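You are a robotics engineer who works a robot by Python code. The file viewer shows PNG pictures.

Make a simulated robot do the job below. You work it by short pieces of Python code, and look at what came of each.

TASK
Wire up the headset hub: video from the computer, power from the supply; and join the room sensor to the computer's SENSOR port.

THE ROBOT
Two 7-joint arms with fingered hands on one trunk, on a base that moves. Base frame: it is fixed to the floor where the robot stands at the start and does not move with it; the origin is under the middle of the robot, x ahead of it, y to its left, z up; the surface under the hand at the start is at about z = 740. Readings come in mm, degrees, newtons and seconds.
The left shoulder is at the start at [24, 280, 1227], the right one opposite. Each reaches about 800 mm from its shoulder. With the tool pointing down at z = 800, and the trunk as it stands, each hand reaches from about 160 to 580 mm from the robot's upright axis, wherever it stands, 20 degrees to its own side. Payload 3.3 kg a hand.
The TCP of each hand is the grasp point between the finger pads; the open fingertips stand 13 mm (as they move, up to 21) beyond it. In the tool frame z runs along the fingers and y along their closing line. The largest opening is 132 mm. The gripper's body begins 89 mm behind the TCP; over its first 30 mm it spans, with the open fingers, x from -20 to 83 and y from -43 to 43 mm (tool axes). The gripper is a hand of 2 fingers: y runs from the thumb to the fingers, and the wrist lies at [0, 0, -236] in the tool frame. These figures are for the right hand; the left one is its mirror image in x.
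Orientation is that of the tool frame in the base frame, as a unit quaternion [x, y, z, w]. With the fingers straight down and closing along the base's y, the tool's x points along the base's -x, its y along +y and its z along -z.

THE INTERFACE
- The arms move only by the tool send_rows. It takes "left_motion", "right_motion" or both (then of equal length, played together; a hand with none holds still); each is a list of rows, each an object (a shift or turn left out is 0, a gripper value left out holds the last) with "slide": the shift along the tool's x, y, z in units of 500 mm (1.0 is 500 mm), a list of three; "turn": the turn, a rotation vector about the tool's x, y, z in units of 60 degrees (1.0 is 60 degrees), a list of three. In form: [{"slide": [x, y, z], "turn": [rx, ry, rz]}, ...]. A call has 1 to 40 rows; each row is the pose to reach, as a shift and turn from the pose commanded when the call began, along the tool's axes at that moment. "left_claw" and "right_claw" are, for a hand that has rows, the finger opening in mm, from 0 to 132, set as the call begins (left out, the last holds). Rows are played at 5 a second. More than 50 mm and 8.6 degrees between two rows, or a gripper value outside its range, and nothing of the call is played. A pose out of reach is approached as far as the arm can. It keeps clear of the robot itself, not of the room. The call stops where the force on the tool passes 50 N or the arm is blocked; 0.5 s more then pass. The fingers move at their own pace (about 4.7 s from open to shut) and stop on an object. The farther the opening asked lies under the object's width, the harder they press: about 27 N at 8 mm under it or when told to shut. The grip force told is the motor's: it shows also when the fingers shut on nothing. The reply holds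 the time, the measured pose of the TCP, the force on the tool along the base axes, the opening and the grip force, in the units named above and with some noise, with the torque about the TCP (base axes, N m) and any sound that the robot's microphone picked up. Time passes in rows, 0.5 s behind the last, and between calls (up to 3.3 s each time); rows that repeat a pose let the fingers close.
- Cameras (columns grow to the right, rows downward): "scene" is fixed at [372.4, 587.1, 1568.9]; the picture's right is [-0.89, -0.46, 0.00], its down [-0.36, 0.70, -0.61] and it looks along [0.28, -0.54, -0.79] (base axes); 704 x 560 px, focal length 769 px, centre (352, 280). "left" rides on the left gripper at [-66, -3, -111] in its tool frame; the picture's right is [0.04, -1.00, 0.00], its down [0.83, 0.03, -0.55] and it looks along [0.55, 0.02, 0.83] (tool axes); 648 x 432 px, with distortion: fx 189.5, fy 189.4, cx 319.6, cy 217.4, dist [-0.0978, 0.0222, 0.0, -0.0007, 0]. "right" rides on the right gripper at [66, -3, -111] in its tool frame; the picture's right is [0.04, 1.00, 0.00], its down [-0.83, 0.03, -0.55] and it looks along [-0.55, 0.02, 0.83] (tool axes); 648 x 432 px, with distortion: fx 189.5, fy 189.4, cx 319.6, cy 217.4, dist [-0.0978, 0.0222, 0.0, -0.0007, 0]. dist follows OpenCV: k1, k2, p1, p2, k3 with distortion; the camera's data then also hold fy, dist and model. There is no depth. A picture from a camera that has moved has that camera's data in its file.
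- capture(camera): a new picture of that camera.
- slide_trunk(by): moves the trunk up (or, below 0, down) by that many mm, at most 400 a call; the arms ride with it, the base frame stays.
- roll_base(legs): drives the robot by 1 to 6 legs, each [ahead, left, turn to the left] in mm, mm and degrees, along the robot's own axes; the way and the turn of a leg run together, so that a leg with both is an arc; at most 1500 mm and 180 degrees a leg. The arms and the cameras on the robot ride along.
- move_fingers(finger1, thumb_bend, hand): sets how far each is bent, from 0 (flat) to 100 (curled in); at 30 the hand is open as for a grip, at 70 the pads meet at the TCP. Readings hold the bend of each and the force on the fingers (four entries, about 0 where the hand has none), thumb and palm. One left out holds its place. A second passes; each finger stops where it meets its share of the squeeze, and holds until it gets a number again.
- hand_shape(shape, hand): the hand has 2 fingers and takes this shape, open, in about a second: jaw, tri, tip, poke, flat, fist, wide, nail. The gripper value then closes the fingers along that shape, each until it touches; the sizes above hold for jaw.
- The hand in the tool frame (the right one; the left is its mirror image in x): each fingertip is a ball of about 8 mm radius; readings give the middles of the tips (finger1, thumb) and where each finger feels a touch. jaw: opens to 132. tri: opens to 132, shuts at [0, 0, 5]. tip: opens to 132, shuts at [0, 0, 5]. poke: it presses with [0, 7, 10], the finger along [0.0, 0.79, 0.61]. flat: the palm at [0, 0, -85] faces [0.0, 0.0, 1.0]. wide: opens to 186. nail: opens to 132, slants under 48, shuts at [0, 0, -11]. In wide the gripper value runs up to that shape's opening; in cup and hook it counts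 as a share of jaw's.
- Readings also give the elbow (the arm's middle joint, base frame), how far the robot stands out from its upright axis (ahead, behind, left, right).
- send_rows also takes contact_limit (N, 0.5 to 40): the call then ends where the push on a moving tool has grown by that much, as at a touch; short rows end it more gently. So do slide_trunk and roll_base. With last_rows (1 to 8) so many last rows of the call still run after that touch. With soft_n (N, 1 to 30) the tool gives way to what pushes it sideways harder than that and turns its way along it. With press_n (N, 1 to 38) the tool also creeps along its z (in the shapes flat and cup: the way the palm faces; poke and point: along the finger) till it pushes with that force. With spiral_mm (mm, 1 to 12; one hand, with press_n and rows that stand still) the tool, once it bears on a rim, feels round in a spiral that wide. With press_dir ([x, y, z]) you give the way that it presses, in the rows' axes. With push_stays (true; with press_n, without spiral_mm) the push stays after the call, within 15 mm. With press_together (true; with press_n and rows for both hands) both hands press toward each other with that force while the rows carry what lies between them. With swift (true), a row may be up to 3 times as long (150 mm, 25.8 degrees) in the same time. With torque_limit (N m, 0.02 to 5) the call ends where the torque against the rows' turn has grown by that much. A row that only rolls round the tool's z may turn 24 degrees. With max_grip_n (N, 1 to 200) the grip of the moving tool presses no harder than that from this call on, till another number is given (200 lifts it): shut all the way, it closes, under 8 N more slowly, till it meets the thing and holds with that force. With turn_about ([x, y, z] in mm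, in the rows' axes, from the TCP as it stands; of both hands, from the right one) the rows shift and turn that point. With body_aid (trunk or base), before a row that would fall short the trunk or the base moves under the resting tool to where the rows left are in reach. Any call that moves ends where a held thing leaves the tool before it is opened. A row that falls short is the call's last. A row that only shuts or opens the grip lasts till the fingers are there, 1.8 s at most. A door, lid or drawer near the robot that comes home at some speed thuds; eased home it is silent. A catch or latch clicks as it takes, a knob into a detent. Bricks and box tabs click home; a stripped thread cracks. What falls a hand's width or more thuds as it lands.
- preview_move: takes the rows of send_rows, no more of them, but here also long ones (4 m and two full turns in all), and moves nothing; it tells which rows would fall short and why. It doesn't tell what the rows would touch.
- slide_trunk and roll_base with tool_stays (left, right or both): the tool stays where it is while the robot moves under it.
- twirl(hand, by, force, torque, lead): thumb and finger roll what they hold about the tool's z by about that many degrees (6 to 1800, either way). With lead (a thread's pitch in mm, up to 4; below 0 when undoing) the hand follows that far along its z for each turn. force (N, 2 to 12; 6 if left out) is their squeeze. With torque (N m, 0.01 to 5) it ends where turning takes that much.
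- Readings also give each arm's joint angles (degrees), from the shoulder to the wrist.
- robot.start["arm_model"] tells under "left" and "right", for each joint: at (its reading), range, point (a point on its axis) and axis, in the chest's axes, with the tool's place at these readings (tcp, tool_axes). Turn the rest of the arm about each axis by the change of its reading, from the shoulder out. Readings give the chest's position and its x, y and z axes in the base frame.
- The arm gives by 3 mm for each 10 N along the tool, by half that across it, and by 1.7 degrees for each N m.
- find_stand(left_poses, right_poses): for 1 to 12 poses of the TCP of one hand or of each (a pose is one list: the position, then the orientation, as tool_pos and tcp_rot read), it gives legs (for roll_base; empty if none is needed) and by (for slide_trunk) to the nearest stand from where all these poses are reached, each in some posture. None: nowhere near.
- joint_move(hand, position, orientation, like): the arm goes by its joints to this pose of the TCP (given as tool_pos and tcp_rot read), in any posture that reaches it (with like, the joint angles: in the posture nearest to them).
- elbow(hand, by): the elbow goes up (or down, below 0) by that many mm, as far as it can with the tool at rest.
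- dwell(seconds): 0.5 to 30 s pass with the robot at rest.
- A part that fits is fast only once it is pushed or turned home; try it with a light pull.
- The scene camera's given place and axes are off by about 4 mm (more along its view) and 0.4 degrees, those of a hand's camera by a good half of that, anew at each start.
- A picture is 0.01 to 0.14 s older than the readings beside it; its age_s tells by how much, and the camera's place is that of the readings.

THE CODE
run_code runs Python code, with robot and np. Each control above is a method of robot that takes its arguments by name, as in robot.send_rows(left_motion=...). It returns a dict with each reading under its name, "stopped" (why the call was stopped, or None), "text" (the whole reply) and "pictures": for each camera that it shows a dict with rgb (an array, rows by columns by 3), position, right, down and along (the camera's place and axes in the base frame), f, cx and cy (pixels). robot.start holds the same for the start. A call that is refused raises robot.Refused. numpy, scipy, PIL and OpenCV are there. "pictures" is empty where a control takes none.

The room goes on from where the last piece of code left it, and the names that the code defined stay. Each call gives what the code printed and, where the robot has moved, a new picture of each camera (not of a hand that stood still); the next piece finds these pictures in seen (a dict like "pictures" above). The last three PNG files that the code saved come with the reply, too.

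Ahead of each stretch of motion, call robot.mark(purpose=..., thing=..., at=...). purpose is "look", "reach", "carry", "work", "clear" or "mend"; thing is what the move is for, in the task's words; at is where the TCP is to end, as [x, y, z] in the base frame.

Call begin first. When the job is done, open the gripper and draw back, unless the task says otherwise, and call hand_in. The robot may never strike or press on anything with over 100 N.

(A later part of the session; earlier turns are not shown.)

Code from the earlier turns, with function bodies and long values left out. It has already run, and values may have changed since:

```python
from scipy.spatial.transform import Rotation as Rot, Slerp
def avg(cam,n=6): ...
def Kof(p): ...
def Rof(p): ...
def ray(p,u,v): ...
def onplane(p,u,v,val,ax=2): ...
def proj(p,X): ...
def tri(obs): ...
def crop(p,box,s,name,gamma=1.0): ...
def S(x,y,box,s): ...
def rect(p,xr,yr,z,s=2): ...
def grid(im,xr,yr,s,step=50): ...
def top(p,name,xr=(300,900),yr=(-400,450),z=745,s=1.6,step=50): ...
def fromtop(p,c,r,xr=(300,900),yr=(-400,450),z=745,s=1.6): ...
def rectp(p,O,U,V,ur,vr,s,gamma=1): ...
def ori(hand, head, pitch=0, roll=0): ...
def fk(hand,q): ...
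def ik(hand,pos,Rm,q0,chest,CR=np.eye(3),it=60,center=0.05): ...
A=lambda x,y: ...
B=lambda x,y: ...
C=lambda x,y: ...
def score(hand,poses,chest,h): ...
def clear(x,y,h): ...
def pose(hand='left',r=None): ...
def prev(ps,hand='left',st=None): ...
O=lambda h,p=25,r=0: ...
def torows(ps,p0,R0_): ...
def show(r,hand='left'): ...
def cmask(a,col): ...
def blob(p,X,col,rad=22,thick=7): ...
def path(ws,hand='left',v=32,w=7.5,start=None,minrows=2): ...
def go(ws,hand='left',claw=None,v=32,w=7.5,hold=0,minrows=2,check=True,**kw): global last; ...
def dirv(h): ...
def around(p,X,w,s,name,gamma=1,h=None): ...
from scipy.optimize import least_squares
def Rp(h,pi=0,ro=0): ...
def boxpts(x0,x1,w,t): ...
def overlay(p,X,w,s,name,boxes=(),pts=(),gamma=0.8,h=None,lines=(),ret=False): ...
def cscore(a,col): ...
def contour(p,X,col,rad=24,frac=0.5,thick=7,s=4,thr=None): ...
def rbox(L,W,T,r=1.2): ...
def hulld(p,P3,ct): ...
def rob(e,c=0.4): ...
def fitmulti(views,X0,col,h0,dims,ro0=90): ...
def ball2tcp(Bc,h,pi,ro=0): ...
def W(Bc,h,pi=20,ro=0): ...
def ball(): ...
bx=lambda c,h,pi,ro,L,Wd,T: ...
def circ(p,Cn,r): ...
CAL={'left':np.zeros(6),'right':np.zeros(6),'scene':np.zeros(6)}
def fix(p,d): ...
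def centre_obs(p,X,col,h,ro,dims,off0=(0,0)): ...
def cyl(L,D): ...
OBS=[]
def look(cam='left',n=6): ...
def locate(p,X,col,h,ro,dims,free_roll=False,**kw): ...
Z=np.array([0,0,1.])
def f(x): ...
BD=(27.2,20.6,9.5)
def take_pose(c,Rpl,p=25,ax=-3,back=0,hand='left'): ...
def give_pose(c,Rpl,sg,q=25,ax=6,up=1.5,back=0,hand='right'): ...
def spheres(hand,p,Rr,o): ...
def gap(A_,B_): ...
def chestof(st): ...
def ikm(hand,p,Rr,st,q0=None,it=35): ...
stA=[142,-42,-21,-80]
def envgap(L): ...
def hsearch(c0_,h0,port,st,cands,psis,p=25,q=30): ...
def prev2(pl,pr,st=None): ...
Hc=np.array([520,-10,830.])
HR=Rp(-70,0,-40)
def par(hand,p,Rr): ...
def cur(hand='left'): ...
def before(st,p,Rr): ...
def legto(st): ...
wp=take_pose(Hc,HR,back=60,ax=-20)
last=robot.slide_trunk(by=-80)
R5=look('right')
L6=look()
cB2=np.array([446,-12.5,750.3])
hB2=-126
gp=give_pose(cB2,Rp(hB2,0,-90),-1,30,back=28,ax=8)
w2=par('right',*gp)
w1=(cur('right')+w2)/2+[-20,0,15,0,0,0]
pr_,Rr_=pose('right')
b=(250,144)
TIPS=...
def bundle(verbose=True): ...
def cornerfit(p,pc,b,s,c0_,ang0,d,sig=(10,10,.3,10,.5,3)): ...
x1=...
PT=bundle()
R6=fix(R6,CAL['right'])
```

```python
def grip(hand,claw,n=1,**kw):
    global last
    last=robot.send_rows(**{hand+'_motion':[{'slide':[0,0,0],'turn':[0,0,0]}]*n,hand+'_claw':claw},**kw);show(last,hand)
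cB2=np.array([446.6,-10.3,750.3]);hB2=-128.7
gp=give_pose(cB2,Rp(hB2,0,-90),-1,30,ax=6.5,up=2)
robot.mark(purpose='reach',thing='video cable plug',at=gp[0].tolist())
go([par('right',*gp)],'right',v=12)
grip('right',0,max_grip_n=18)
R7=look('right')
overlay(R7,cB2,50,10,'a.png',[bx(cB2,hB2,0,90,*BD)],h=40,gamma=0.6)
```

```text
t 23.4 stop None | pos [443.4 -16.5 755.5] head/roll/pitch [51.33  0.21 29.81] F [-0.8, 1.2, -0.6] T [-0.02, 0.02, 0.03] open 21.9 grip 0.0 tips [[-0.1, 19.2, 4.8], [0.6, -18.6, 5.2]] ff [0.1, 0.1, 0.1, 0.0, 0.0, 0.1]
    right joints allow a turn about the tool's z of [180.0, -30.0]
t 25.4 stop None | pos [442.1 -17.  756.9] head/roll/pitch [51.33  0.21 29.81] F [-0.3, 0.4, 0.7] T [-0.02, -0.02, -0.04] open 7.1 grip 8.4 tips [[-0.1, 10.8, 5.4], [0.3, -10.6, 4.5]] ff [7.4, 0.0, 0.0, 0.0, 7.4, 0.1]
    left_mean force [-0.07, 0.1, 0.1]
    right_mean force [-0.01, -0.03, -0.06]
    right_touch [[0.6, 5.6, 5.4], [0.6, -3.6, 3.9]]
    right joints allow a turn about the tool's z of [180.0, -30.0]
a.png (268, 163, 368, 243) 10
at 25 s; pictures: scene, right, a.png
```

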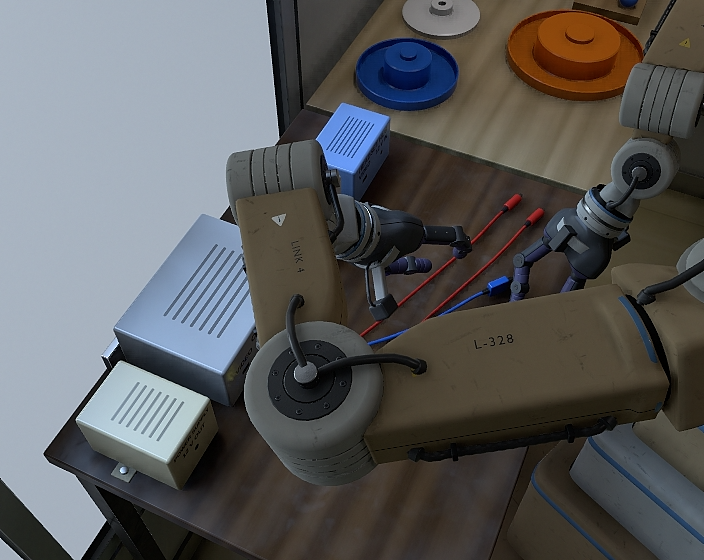

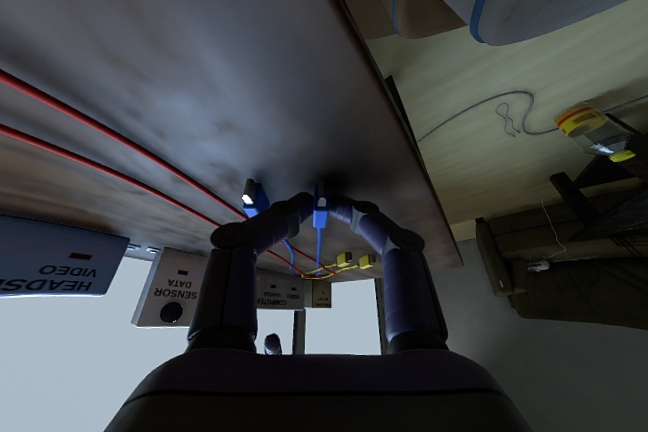

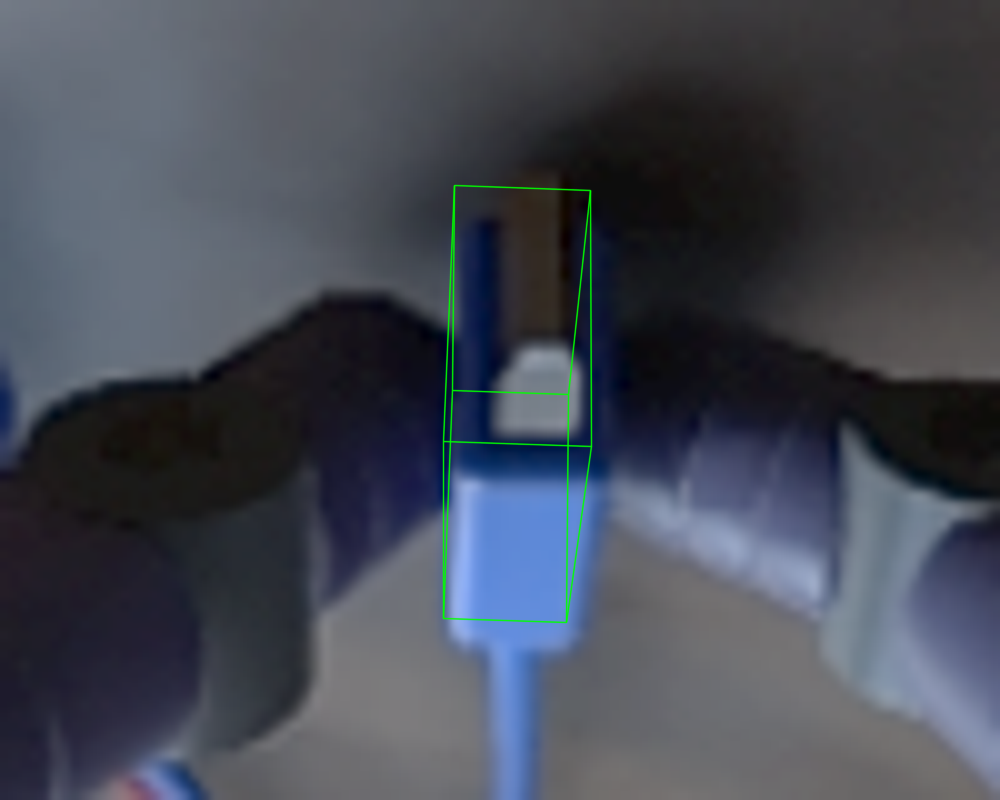

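```python
# keep a filtered estimate of each hand's commanded pose, since single readings scatter by ~1 mm
EST={hd:[*pose(hd),1.0] for hd in ('left','right')}
def update(r,moved=None):
    global last
    last=r
    for hd in EST:
        p,Rr=pose(hd,r);e=EST[hd]
        if moved and hd in moved:
            if r['stopped'] or moved[hd] is None: e[2]=100.
            else: e[2]+=0.03+(np.linalg.norm(moved[hd][0]-e[0])/150)**2+((moved[hd][1]*e[1].inv()).magnitude())**2;e[0],e[1]=moved[hd]
        k=e[2]/(e[2]+1);e[0]=e[0]+k*(p-e[0]);e[1]=Rot.from_rotvec(k*(Rr*e[1].inv()).as_rotvec())*e[1];e[2]*=1-k
def est(hand='left'): return EST[hand][0].copy(),EST[hand][1]
def cur(hand='left'): return par(hand,*est(hand))
def go2(lw=None,rw=None,lclaw=None,rclaw=None,v=30,w=7.5,hold=0,minrows=2,check=True,ldelay=0,rdelay=0,**kw):
    PS={}
    for hd,ws,dl in (('left',lw,ldelay),('right',rw,rdelay)):
        if ws is not None: PS[hd]=[est(hd)]*dl+(path(ws,hd,v,w,minrows=minrows) if len(ws) else [est(hd)])
    N=max(map(len,PS.values()))+hold;assert N<=40,N
    a={hd+'_motion':torows(ps+[ps[-1]]*(N-len(ps)),*est(hd)) for hd,ps in PS.items()}
    if check:
        t=robot.preview_move(**a)['text']
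        if not t.startswith('every row'): print(t);raise Exception('short')
    if lclaw is not None:a['left_claw']=lclaw
    if rclaw is not None:a['right_claw']=rclaw
    r=robot.send_rows(**a,**kw);soft='press_n' in kw or 'soft_n' in kw
    update(r,{hd:(None if soft else ps[-1]) for hd,ps in PS.items()})
    for hd in PS: show(r,hd)
    return r
def go(ws,hand='left',claw=None,**kw): return go2(**{hand[0]+'w':ws,hand[0]+'claw':claw},**kw)
def show(r,hand='left'):
    print(hand,'t',r['t'],'stop',r['stopped'],'| read',par(hand,*pose(hand,r)),'est',cur(hand),'F',r[hand+'_contact_force'],'T',r[hand+'_torque'],'open',r[hand+'_opening'],'grip',r[hand+'_grip_force'],'tips',r[hand+'_fingertips'],'ff',[r[hand+'_finger forces'][i] for i in (0,4)])
    for k in r:
        if k not in robot.start and 'joints allow' not in k and not k.startswith('right' if hand=='left' else 'left'): print('   ',k,r[k])
gp=give_pose(Hc,HR,-1,30,ax=6.5,up=1)
w2=par('right',*gp);w1=cur('right')+[6,0,30,3,0,2]
print(w2,gap(spheres('right',*gp,9),spheres('left',*est(),32)))
robot.mark(purpose='carry',thing='video cable plug',at=gp[0].tolist())
go([w1,w2],'right',v=18,w=6)
R8=look('right');L8=look()
def bxr(c,Rr,d=BD): return Rr.apply(boxpts(-d[0]/2,d[0]/2,d[1],d[2]))+c
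overlay(R8,Hc,50,10,'a.png',[bxr(Hc,HR)],h=40,gamma=0.6);overlay(L8,Hc,50,10,'b.png',[bxr(Hc,HR)],h=40)
```

```text
[519.24 -19.85 833.43 110.    30.   -50.  ] 45.76682603777546
right t 29.3 stop None | read [519.   -20.7  834.2  109.06  30.58 -50.4 ] est [519.06 -20.5  834.02 109.28  30.45 -50.31] F [0.4, 0.1, -0.3] T [0.01, -0.06, -0.02] open 7.2 grip 8.2 tips [[-0.1, 10.8, 5.4], [0.3, -10.6, 4.5]] ff [7.4, 7.1]
    right_touch [[0.3, 6.4, 6.2], [0.4, -4.5, 3.7]]
a.png (266, 166, 366, 246) 10
b.png (266, 146, 366, 226) 10
at 29 s; pictures: scene, right, a.png, b.png
```

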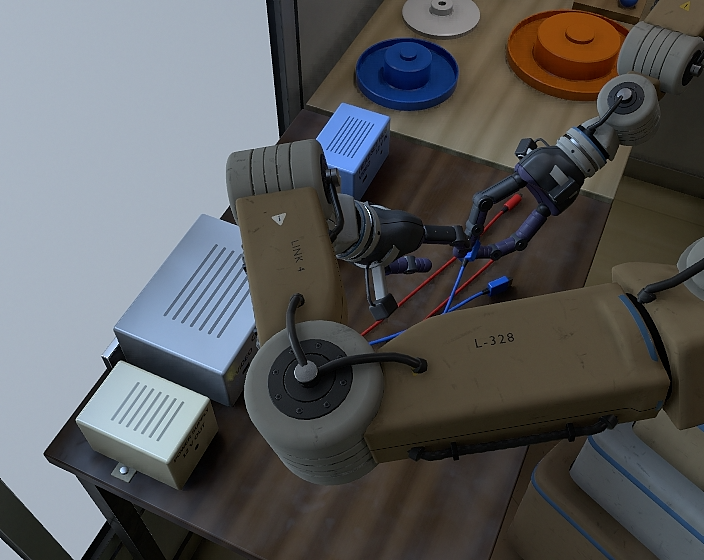

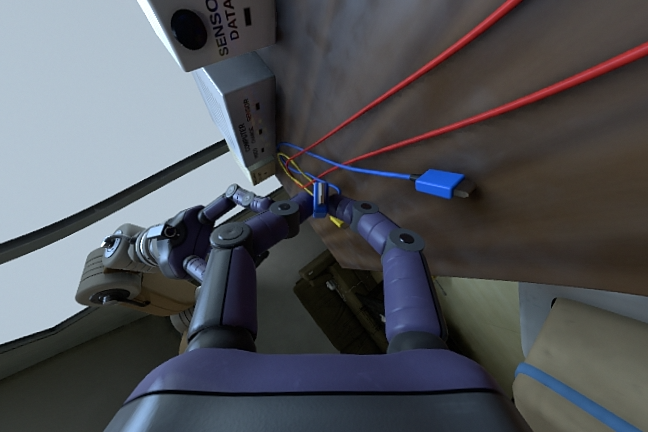

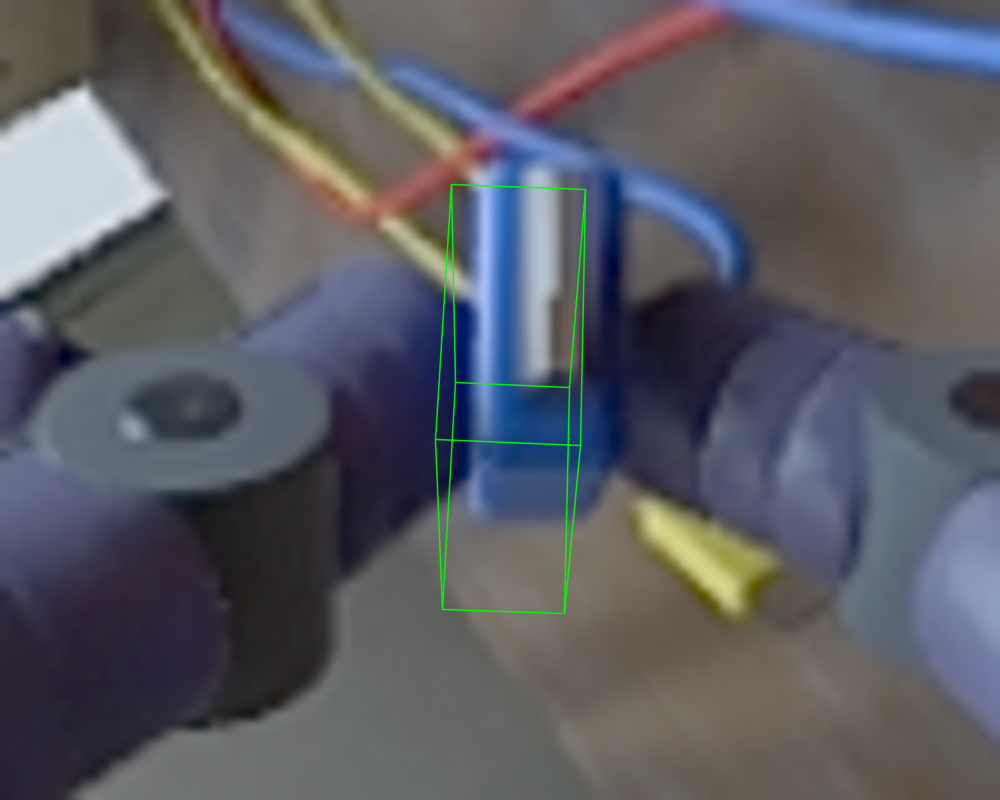

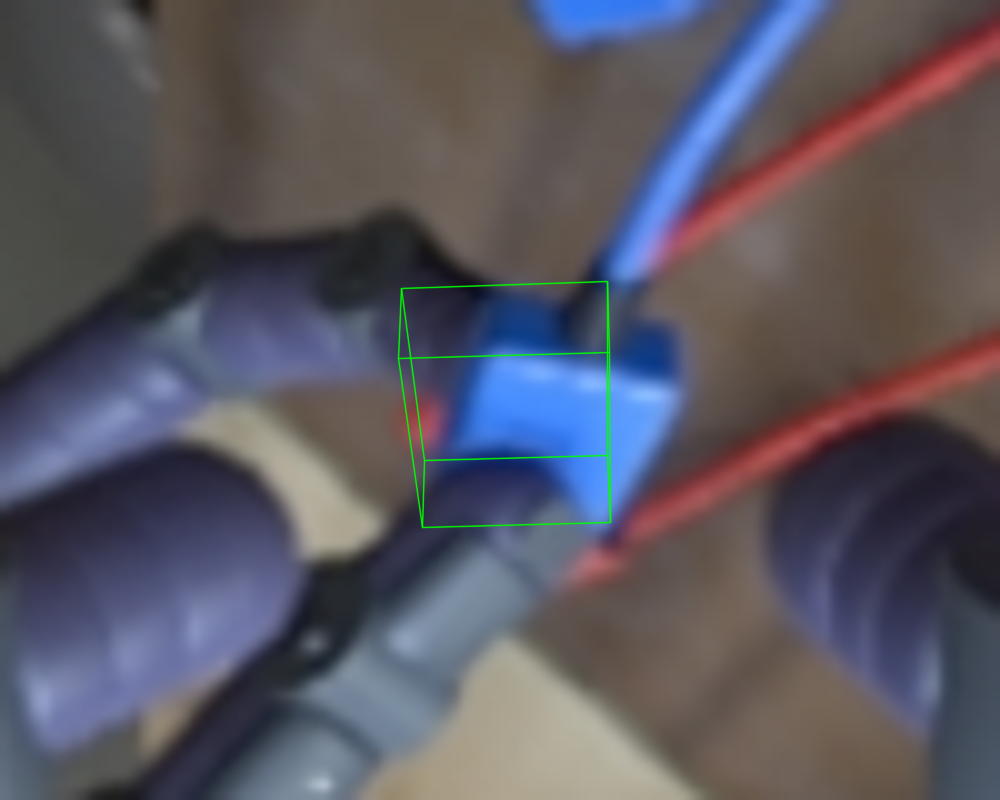

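```python
def multifit(vs,c0_,R0_,d,sig=(10,10,10,20,20,20),free=1.0):
    def f(x):
        Rr=R0_*Rot.from_rotvec(x[3:6],degrees=True);e=[]
        for i,(p,pc,b,s) in enumerate(vs):
            off=x[6:9] if i else 0
            e+=[(proj(p,Rr.apply(np.array(k)*d/2)+c0_+x[:3]+off)[0]-S(*v,b,s))/.5 for k,v in pc.items()]
        return np.concatenate(e+[x[:6]/sig,x[6:]/free])
    r=least_squares(f,np.zeros(9));print('fit',r.x,'res',r.fun.round(1));return c0_+r.x[:3],R0_*Rot.from_rotvec(r.x[3:6],degrees=True)
# plug frame: +y is the picture's right in the left camera
vs=[(L8,{(-1,-1,1):(480,347),(-1,1,1):(688,385),(-1,1,-1):(678,325),(-1,-1,-1):(490,290),(1,1,1):(608,538)},(266,146),10),
    (R8,{(1,1,1):(476,158),(1,1,-1):(622,165),(1,-1,1):(470,468),(1,-1,-1):(614,472),(-1,-1,1):(470,515),(-1,-1,-1):(592,518)},(266,166),10)]
cP,RP=multifit(vs,Hc,HR,BD)
pr_,Rr_=est('right');print('giver balls in plug frame',RP.inv().apply(pr_+Rr_.apply([0,0,5])-cP),RP.inv().apply(Rr_.apply([0,0,1])))
overlay(R8,Hc,50,10,'a.png',[bxr(cP,RP)],h=40,gamma=0.6);overlay(L8,Hc,50,10,'b.png',[bxr(cP,RP)],h=40)
for p in (25,30):
  print([round(gap(spheres('left',*take_pose(cP,RP,p,back=b1,ax=ax),o1),spheres('right',pr_,Rr_,7)),1) for b1,ax,o1 in ((40,-20,32),(25,-16,32),(12,-10,32),(0,-3,32),(0,-3,20))],par('left',*take_pose(cP,RP,p)),envgap(spheres('left',*take_pose(cP,RP,p),32)))
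print(last['text'])
```

```text
fit [  2.86  -2.88  -3.81   0.29   0.61 -19.06  -1.02   0.     0.53] res [ 1.7  0.6 -0.8  1.1  0.4 -0.8 -0.1 -2.1 -2.   1.   0.7  0.4 -0.2  0.1
 -0.4 -1.1 -0.1 -0.9  0.2  0.6 -0.3  0.9  0.3 -0.3 -0.4  0.   0.  -1.
 -1.   0.   0.5]
giver balls in plug frame [ 4.94 -4.02  2.14] [-0.75  0.66 -0.  ]
a.png (266, 166, 366, 246) 10
b.png (266, 146, 366, 226) 10
[np.float64(33.5), np.float64(21.1), np.float64(11.4), np.float64(6.7), np.float64(1.8)] [525.17  -6.94 828.65 -94.22  39.64 -37.23] 59.88346504010667
[np.float64(35.7), np.float64(22.5), np.float64(12.1), np.float64(6.7), np.float64(1.8)] [525.02  -6.6  828.42 -94.22  44.64 -37.23] 59.184415185354055
t: 29.3
left_tool_pos: [539.9, 48.3, 873.2]
left_tcp_rot: [0.794, -0.464, -0.024, 0.392]
left_contact_force: [0.1, 0.3, -0.8]
left_torque: [0.01, 0.01, 0.01]
left_opening: 32.9
left_grip_force: 0.0
left_shape: jaw
left_bend: [61.0, 60.0]
left_finger forces: [0.0, 0.0, 0.1, 0.0, 0.1, 0.0]
left_fingertips: [[0.2, 23.4, 4.9], [0.0, -25.3, 4.5]]
left_joint angles: [70.0, 59.9, -67.7, 100.6, -72.9, 30.8, 3.4]
left_elbow: [501.0, 376.2, 1089.1]
right_tool_pos: [519.0, -20.7, 834.2]
right_tcp_rot: [0.776, -0.415, 0.044, -0.473]
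right_contact_force: [0.4, 0.1, -0.3]
right_torque: [0.01, -0.06, -0.02]
right_opening: 7.2
right_grip_force: 8.2
right_shape: jaw
right_bend: [68.0, 68.0]
right_finger forces: [7.4, 0.1, 0.0, 0.1, 7.1, 0.0]
right_fingertips: [[-0.1, 10.8, 5.4], [0.3, -10.6, 4.5]]
right_touch: [[0.3, 6.4, 6.2], [0.4, -4.5, 3.7]]
right_joint angles: [90.4, 0.4, -125.8, 99.4, 2.4, -20.7, -62.7]
right_elbow: [346.8, -402.6, 1118.8]
right joints allow a turn about the tool's z of: [290.0, -120.0]
trunk travel left (down, up): [-428.0, 333.0]
robot x, y, heading: [142.8, -41.7, -20.9]
stands out: [432.0, 307.0, 592.0, 342.0]
chest position: [153.0, -45.5, 1147.6]
chest axes: [[0.9334, -0.3562, -0.0443], [0.3565, 0.9343, -0.0017], [0.042, -0.0142, 0.999]]
at 29 s; pictures: a.png, b.png
```

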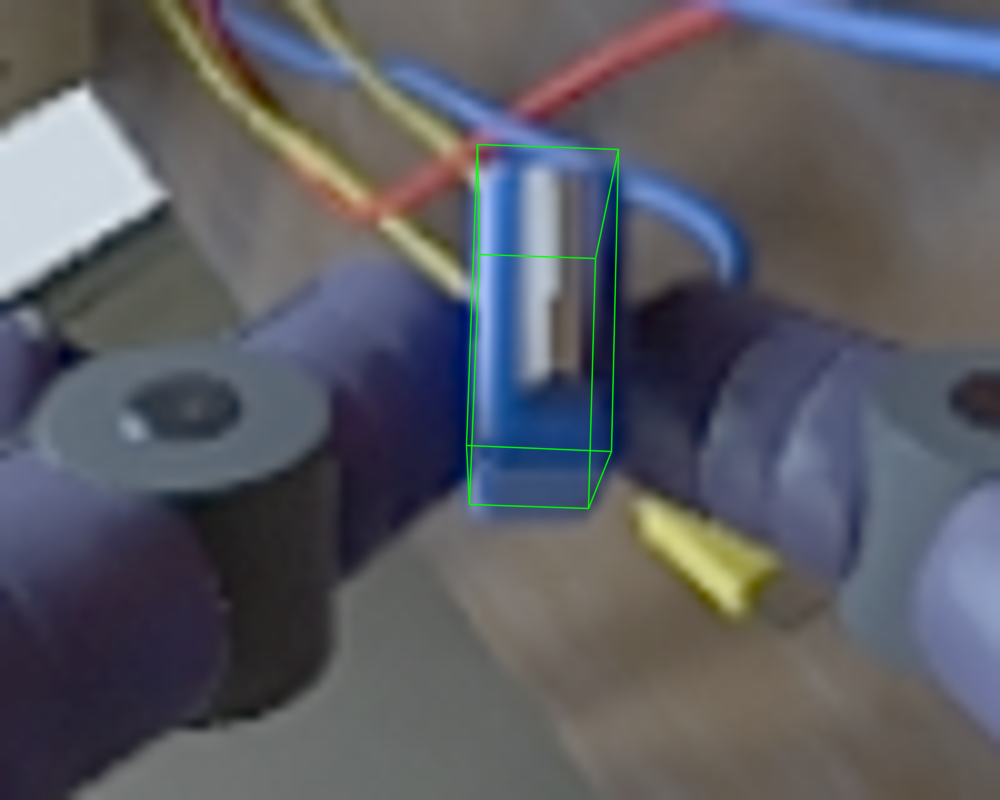

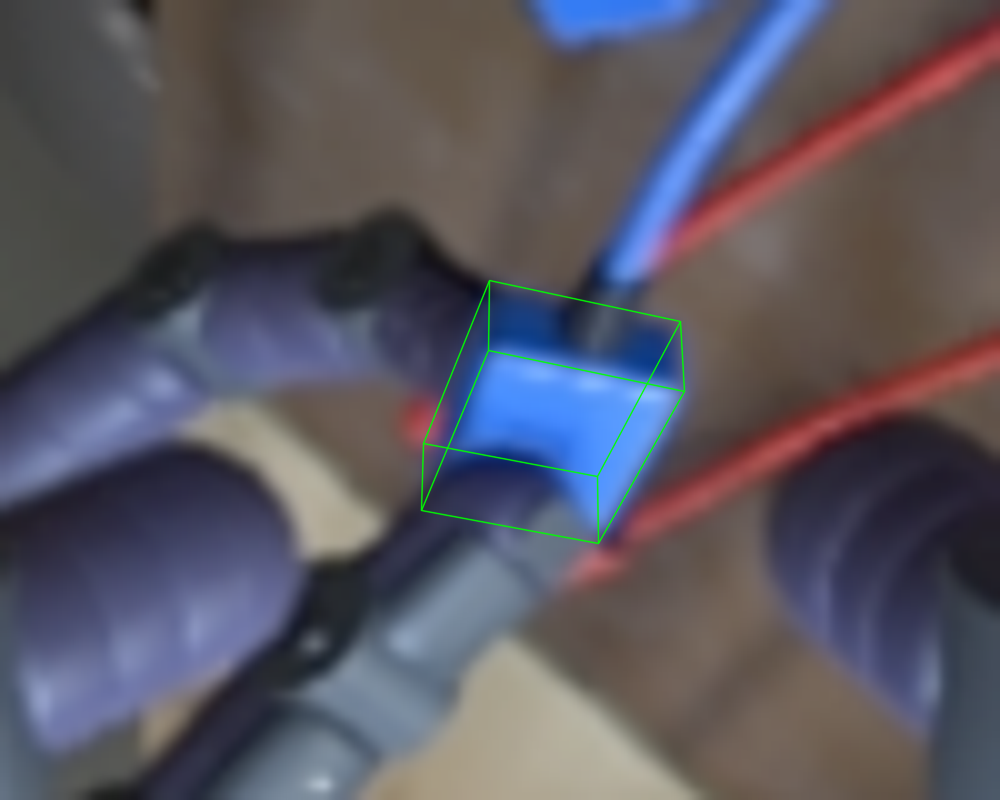

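```python
cP=cP+RP.apply([-0.8,0,0.8])
ws=[par('left',*take_pose(cP,RP,28,back=12,ax=-13)),par('left',*take_pose(cP,RP,28,ax=-4.5))]
robot.mark(purpose='reach',thing='video cable plug',at=ws[-1][:3].tolist())
go(ws,v=12,w=4)
R9=look('right');L9=look()
def tipsw(hand): p,Rr=est(hand);return [p+Rr.apply(t) for t in last[hand+'_fingertips']]
overlay(R9,cP,50,10,'a.png',[bxr(cP,RP)],h=40,gamma=0.6,lines=[circ(R9,t,8.3) for t in tipsw('left')]);overlay(L9,cP,50,10,'b.png',[bxr(cP,RP)],h=40,lines=[circ(L9,t,8.3) for t in tipsw('left')])
```

```text
left t 32.8 stop None | read [525.5   -3.1  827.3  -94.48  42.8  -37.48] est [525.43  -3.75 828.03 -94.34  42.72 -37.35] F [-0.2, 0.8, 0.4] T [-0.01, 0.01, 0.03] open 32.9 grip 0.0 tips [[0.2, 23.4, 4.9], [0.0, -25.3, 4.5]] ff [0.0, 0.0]
a.png (267, 159, 367, 239) 10
b.png (267, 165, 367, 245) 10
at 33 s; pictures: scene, left, a.png, b.png
```

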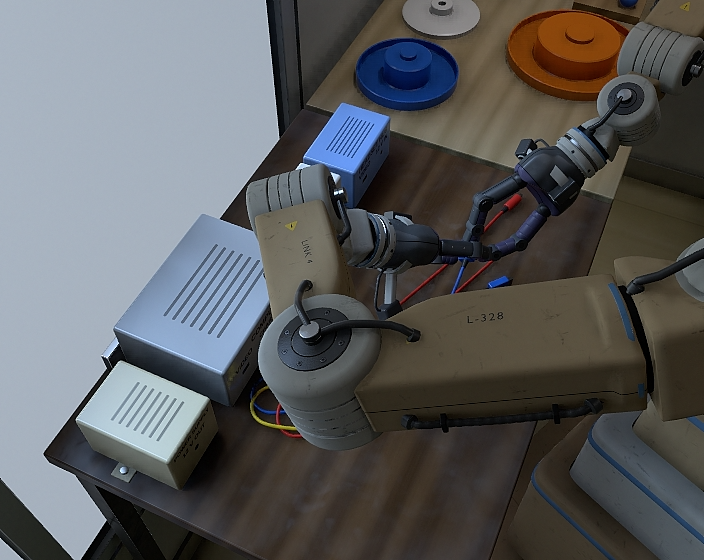

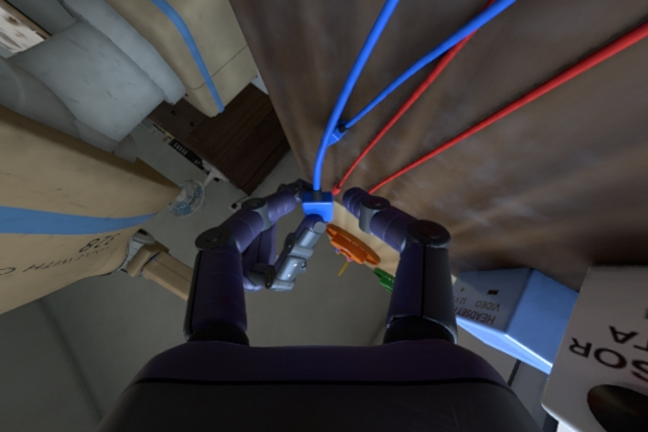

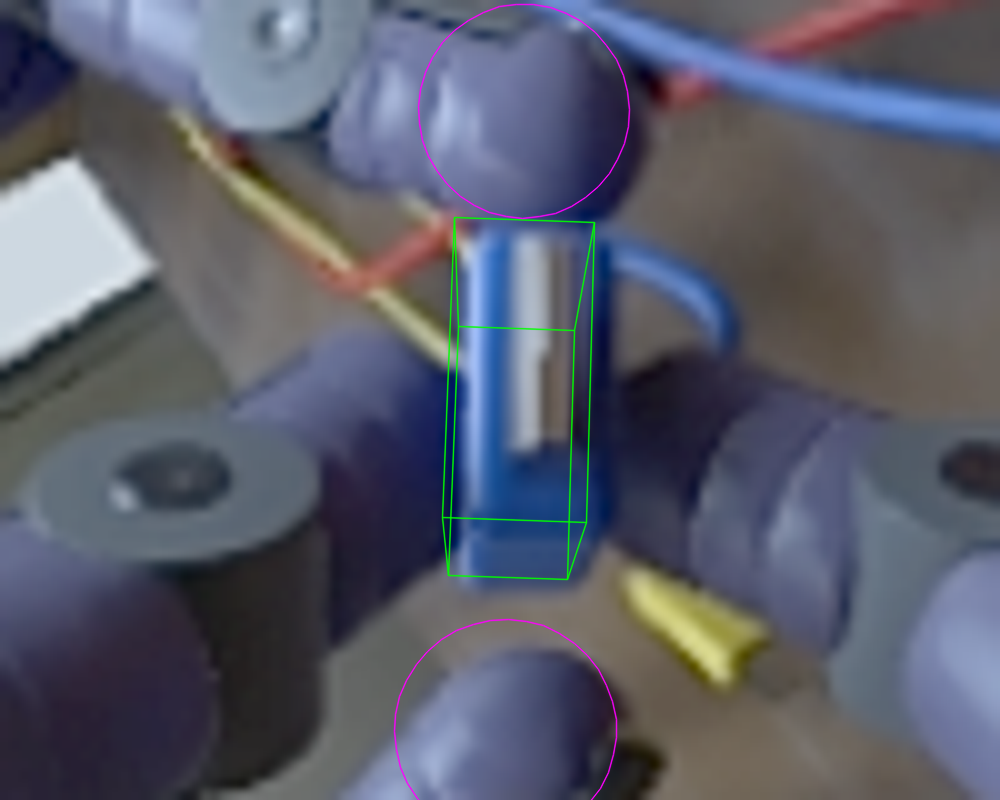

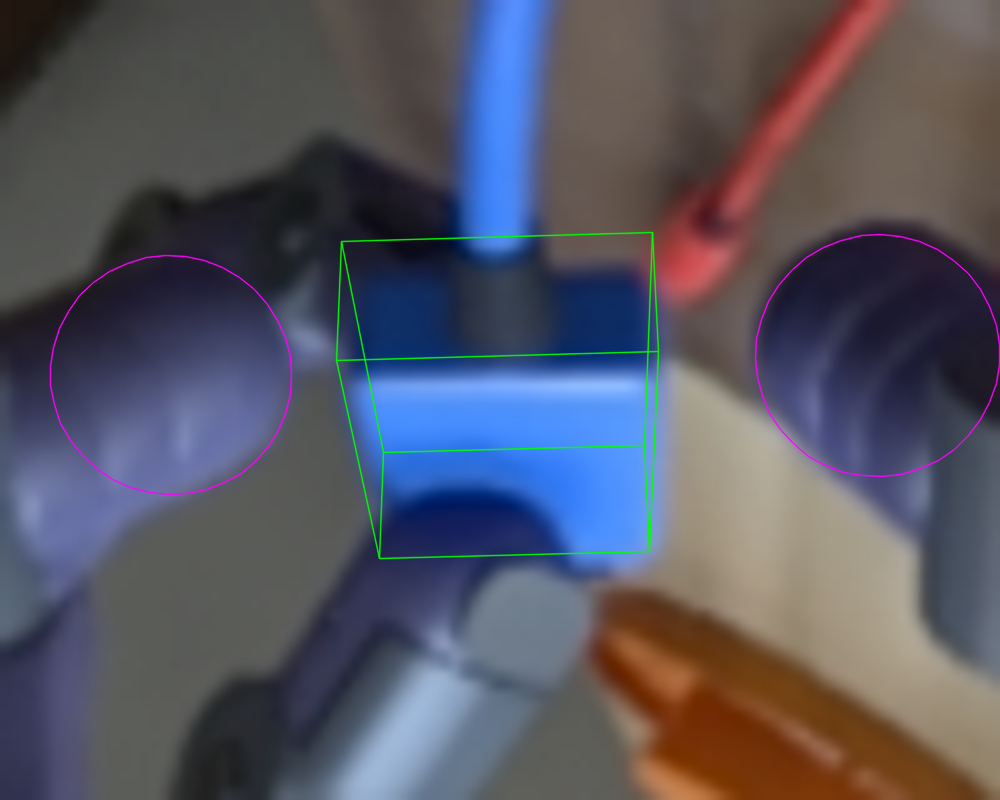

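```python
def nudge(hand,d): c_=cur(hand);c_[:3]+=d;return c_
go([nudge('left',RP.apply([2,-1.5,0]))],claw=0,minrows=1,hold=5)
show(last,'right')
R10=look('right');L10=look()
overlay(R10,cP,50,10,'a.png',h=40,gamma=0.6,lines=[circ(R9,t,8.3) for t in tipsw('left')]);overlay(L10,cP,50,10,'b.png',h=40,lines=[circ(L9,t,8.3) for t in tipsw('left')])
```

```text
left t 34.3 stop None | read [524.2   -3.9  830.   -94.23  42.71 -37.4 ] est [524.34  -5.05 829.56 -94.3   42.72 -37.36] F [-0.3, -0.8, 0.4] T [-0.01, 0.01, 0.05] open 17.3 grip 26.4 tips [[-0.4, 15.0, 5.5], [0.4, -14.8, 4.0]] ff [23.9, 25.9]
    left_mean force [0.53, 0.03, -0.01]
    left_touch [[0.1, 10.3, 4.2], [-0.3, -9.6, 4.3]]
right t 34.3 stop None | read [518.7  -20.5  834.3  109.58  30.06 -50.33] est [518.9  -20.56 834.1  109.31  30.37 -50.34] F [-0.6, 0.0, 1.9] T [-0.02, 0.0, 0.0] open 7.2 grip 7.9 tips [[-0.1, 10.8, 5.4], [0.3, -10.6, 4.5]] ff [7.0, 7.7]
    right_mean force [-0.63, 0.18, 0.64]
    right_touch [[-0.4, 5.1, 4.7], [0.4, -5.1, 3.9]]
a.png (268, 160, 368, 240) 10
b.png (268, 163, 368, 243) 10
at 34 s; pictures: scene, left, a.png, b.png
```

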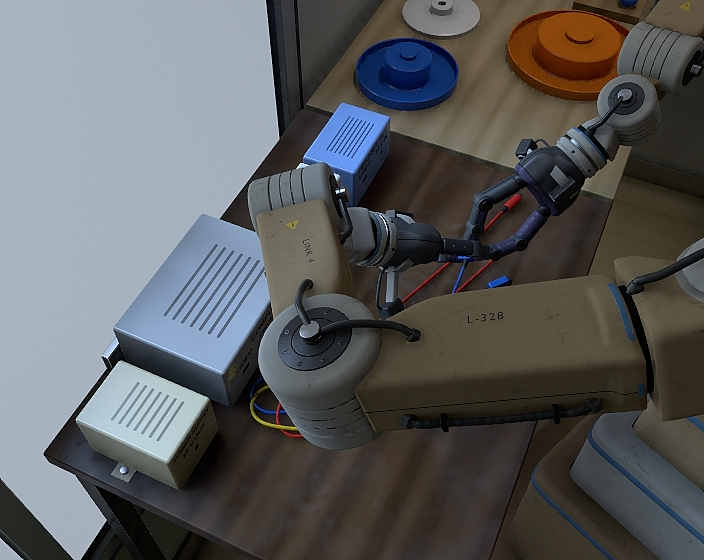

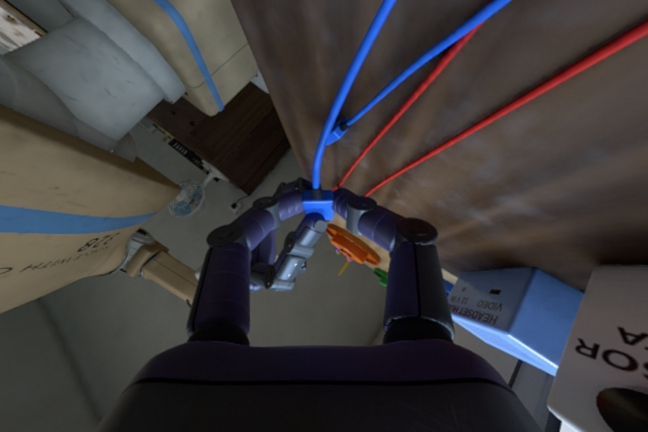

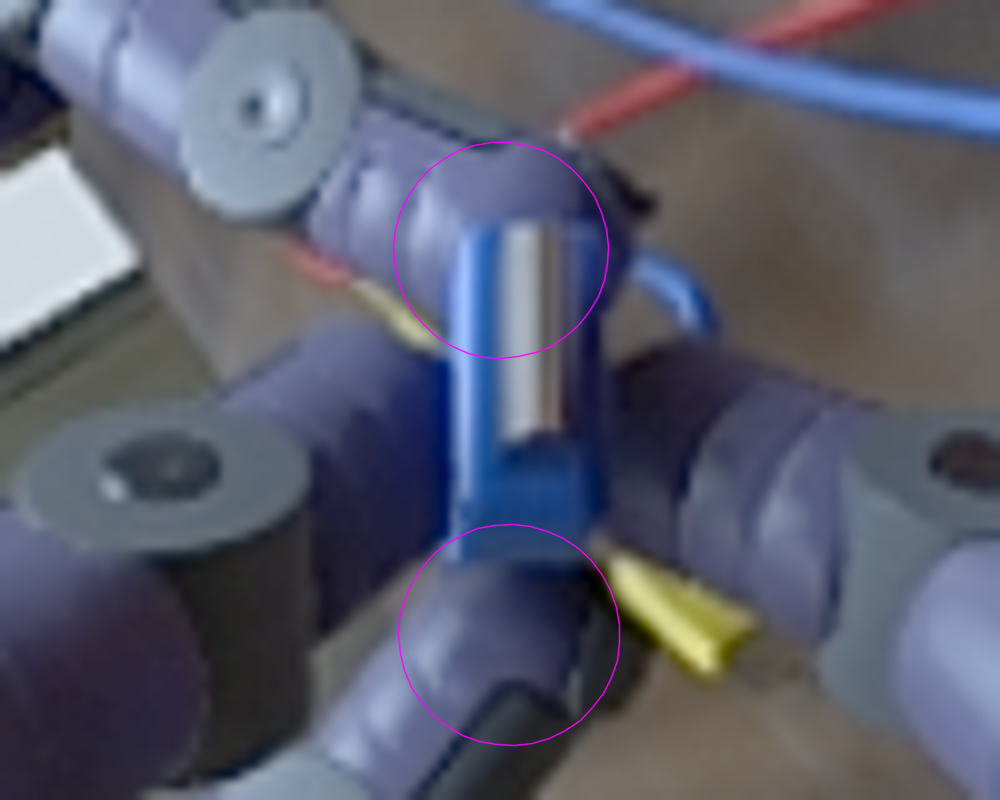

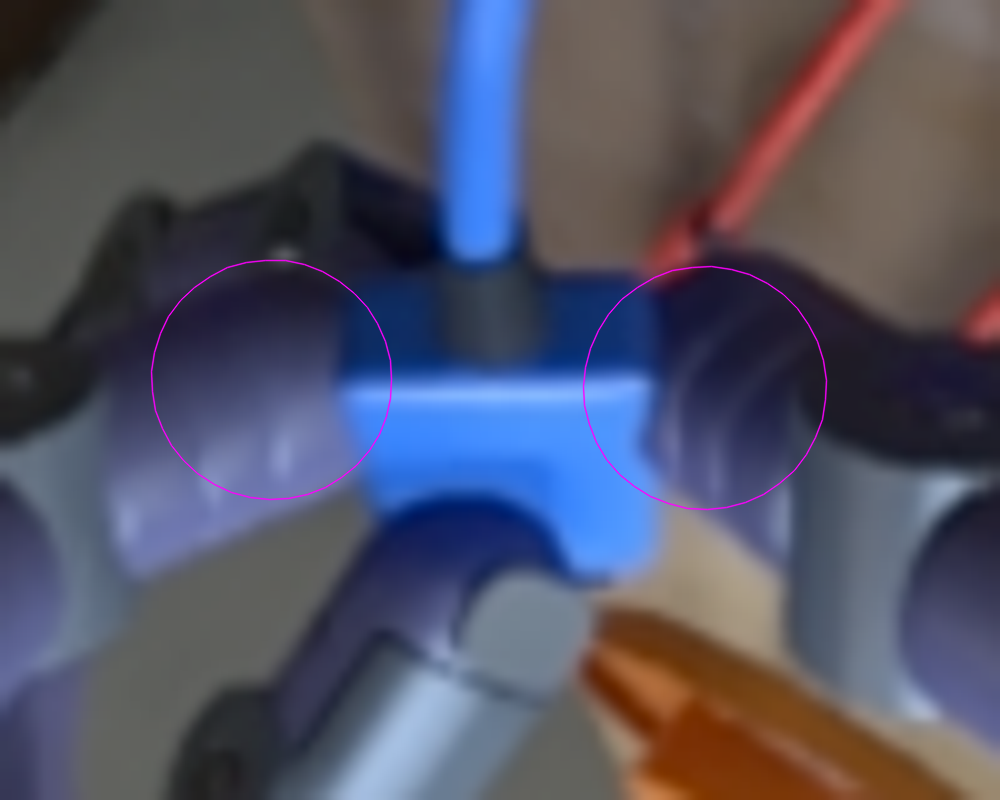

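```python
rz=est('right')[1].apply([0,0,1])
w1=nudge('right',RP.apply([22,0,0])-10*rz);w2=nudge('right',RP.apply([35,0,0])-25*rz)
robot.mark(purpose='clear',thing='video cable plug',at=w2[:3].tolist())
go([w1,w2],'right',claw=24,rdelay=3,v=18)
L11=look();R11=look('right')
overlay(R11,cP,50,10,'a.png',h=40,gamma=0.6);overlay(L11,cP,50,10,'b.png',h=40)
NH=3.0;NA=dirv(NH);NN=dirv(NH+90)
port=np.array([704,231.5,769.])
ws=[W([565,50,832],-50,34,-20),W([605,170,815],-10,28,-3),W(port-55*NA+14*Z,NH,27,0)]
print(prev(path(ws)))
```

```text
right t 37.0 stop None | read [511.5  -73.3  854.8  109.58  30.06 -50.33] est [510.66 -72.52 854.87 109.39  30.27 -50.34] F [0.3, -0.6, 0.8] T [0.0, 0.01, -0.01] open 25.9 grip 0.0 tips [[1.1, 19.9, 5.0], [0.0, -21.1, 4.3]] ff [0.1, 0.0]
a.png (267, 157, 367, 237) 10
b.png (269, 163, 369, 243) 10
every row is in reach
left fingertips at the last pose, as now bent (base frame): [[650.0, 213.0, 784.0], [647.0, 243.0, 785.0]]
at 37 s; pictures: scene, right, a.png, b.png
```

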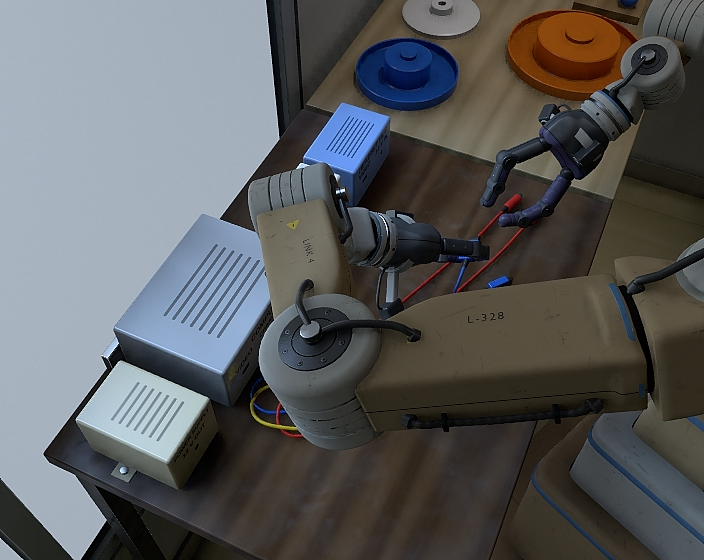

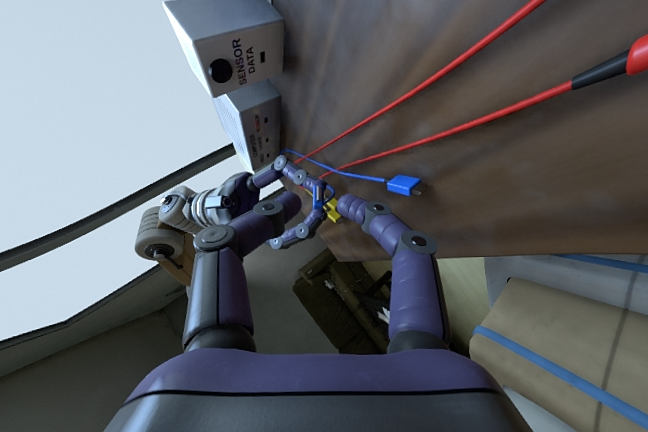

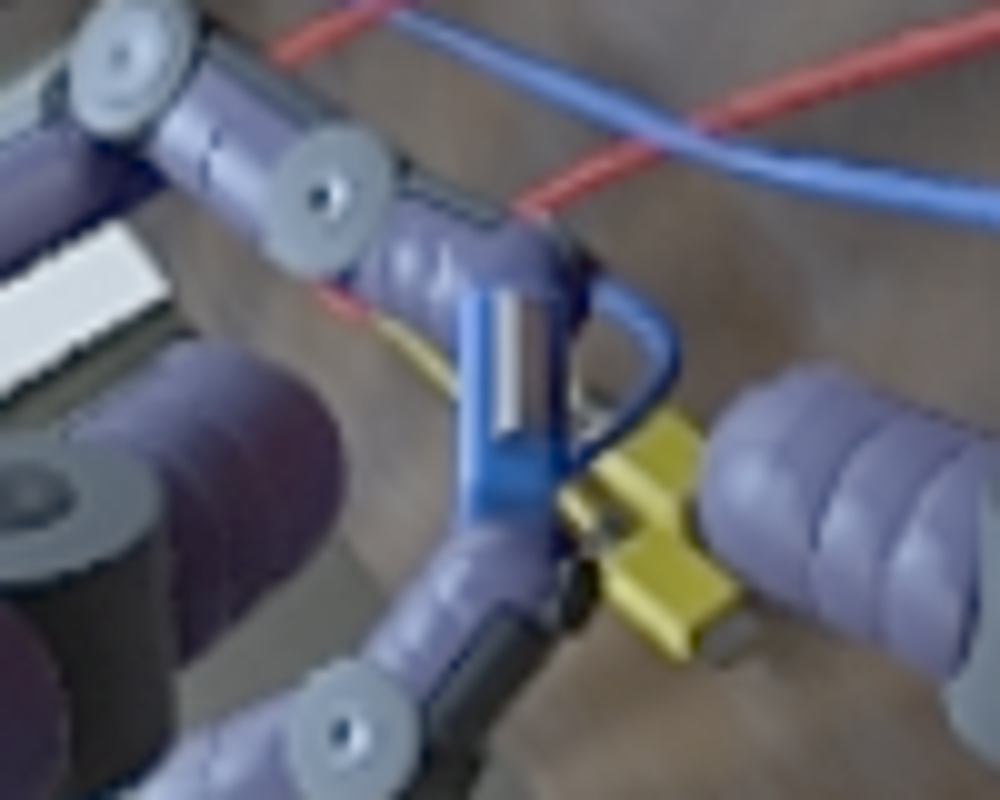

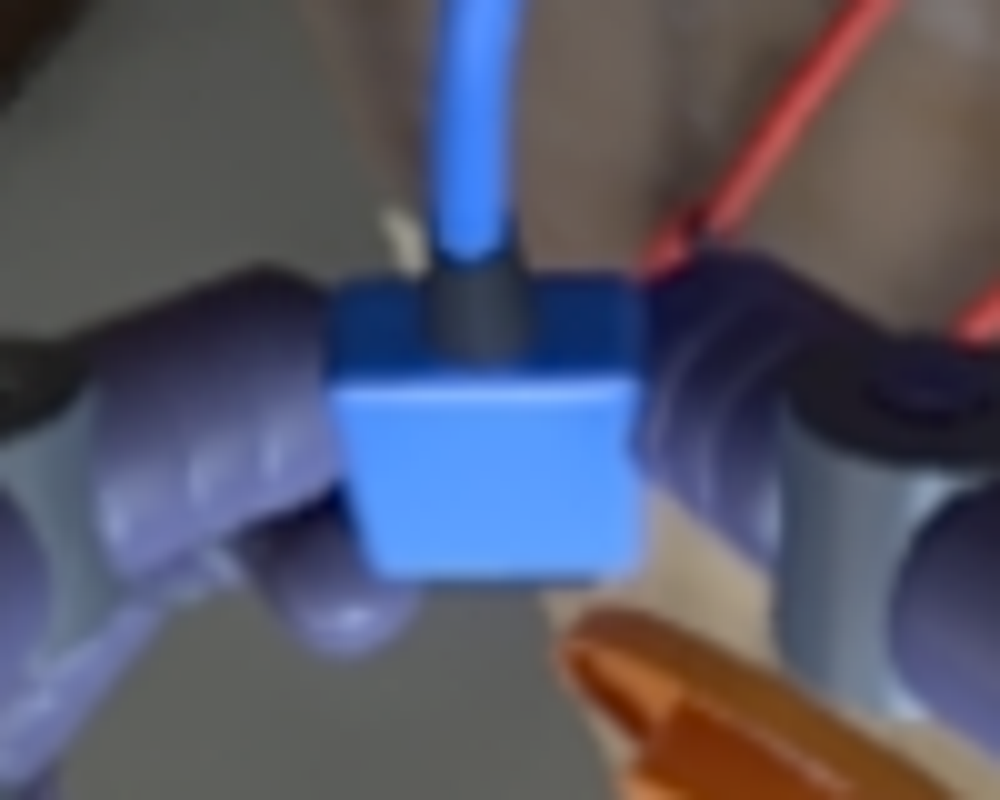

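```python
vs=[(L11,{(-1,-1,1):(327,383),(-1,1,1):(645,380),(-1,1,-1):(641,270),(-1,-1,-1):(333,275),(1,1,1):(646,578),(1,-1,1):(376,584)},(269,163),10),
    (R11,{(1,1,1):(462,285),(1,1,-1):(563,290),(1,-1,1):(457,490),(1,-1,-1):(560,492),(-1,-1,1):(463,520),(-1,-1,-1):(552,518)},(267,157),10)]
cP,RP=multifit(vs,cP,RP,BD)
# camera-to-tool transform, averaged over all raw left pictures with their readings
print(L11['raw']['position'],L10['raw']['position'],est()[1].inv().apply(L11['raw']['position']-est()[0]),est()[1].inv().apply(Rof(L11['raw'])).round(4).tolist())
pl_,Rl_=est();cT=Rl_.inv().apply(cP-pl_);RT=Rl_.inv()*RP
print('ball in plug frame',RP.inv().apply(pl_+Rl_.apply([0,0,5])-cP),'hand rel',par('left',np.zeros(3),RP.inv()*Rl_))
robot.mark(purpose='carry',thing='video cable plug',at=ws[-1][:3])
go(ws,v=22,w=6)
L12=look();S12=look('scene');R12=look('right')
pl_,Rl_=est()
overlay(L12,pl_+Rl_.apply([20,0,10]),70,9,'a.png',[bxr(pl_+Rl_.apply(cT),Rl_*RT)],h=55,pts=[port])
```

```text
fit [-0.19 -2.5   1.19  0.3  -0.46 -0.71 -0.08  0.96 -0.77] res [ 0.7  0.7  1.1  0.3  0.7 -1.2  0.8 -1.2 -2.1  0.8 -1.7  0.3  0.7 -1.9
  0.2 -2.2  0.2 -0.9 -0.3 -0.6 -0.3  2.7 -0.7  3.6 -0.  -0.2  0.1  0.
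 -0.  -0.  -0.1  1.  -0.8]
[558.2 117.9 856.9] [558.4 117.8 856.8] [ -66.85   -3.08 -111.61] [[0.0391, -0.9993, 0.0015], [0.8334, 0.0318, -0.5518], [0.5514, 0.0228, 0.8339]]
ball in plug frame [-6.62 -0.91 -0.21] hand rel [ 0.    0.    0.    0.67 27.59 -0.46]
left t 41.5 stop None | read [645.3  230.2  789.1    3.2   26.96   0.06] est [645.5  229.97 788.88   3.17  26.97   0.05] F [-1.3, 0.0, -0.3] T [-0.03, -0.02, 0.01] open 17.4 grip 27.1 tips [[-0.2, 15.0, 4.2], [0.4, -14.8, 4.0]] ff [25.1, 25.1]
    left_touch [[-0.2, 10.9, 4.5], [-0.6, -10.1, 4.2]]
a.png (248, 166, 388, 276) 9
at 42 s; pictures: scene, left, a.png
```

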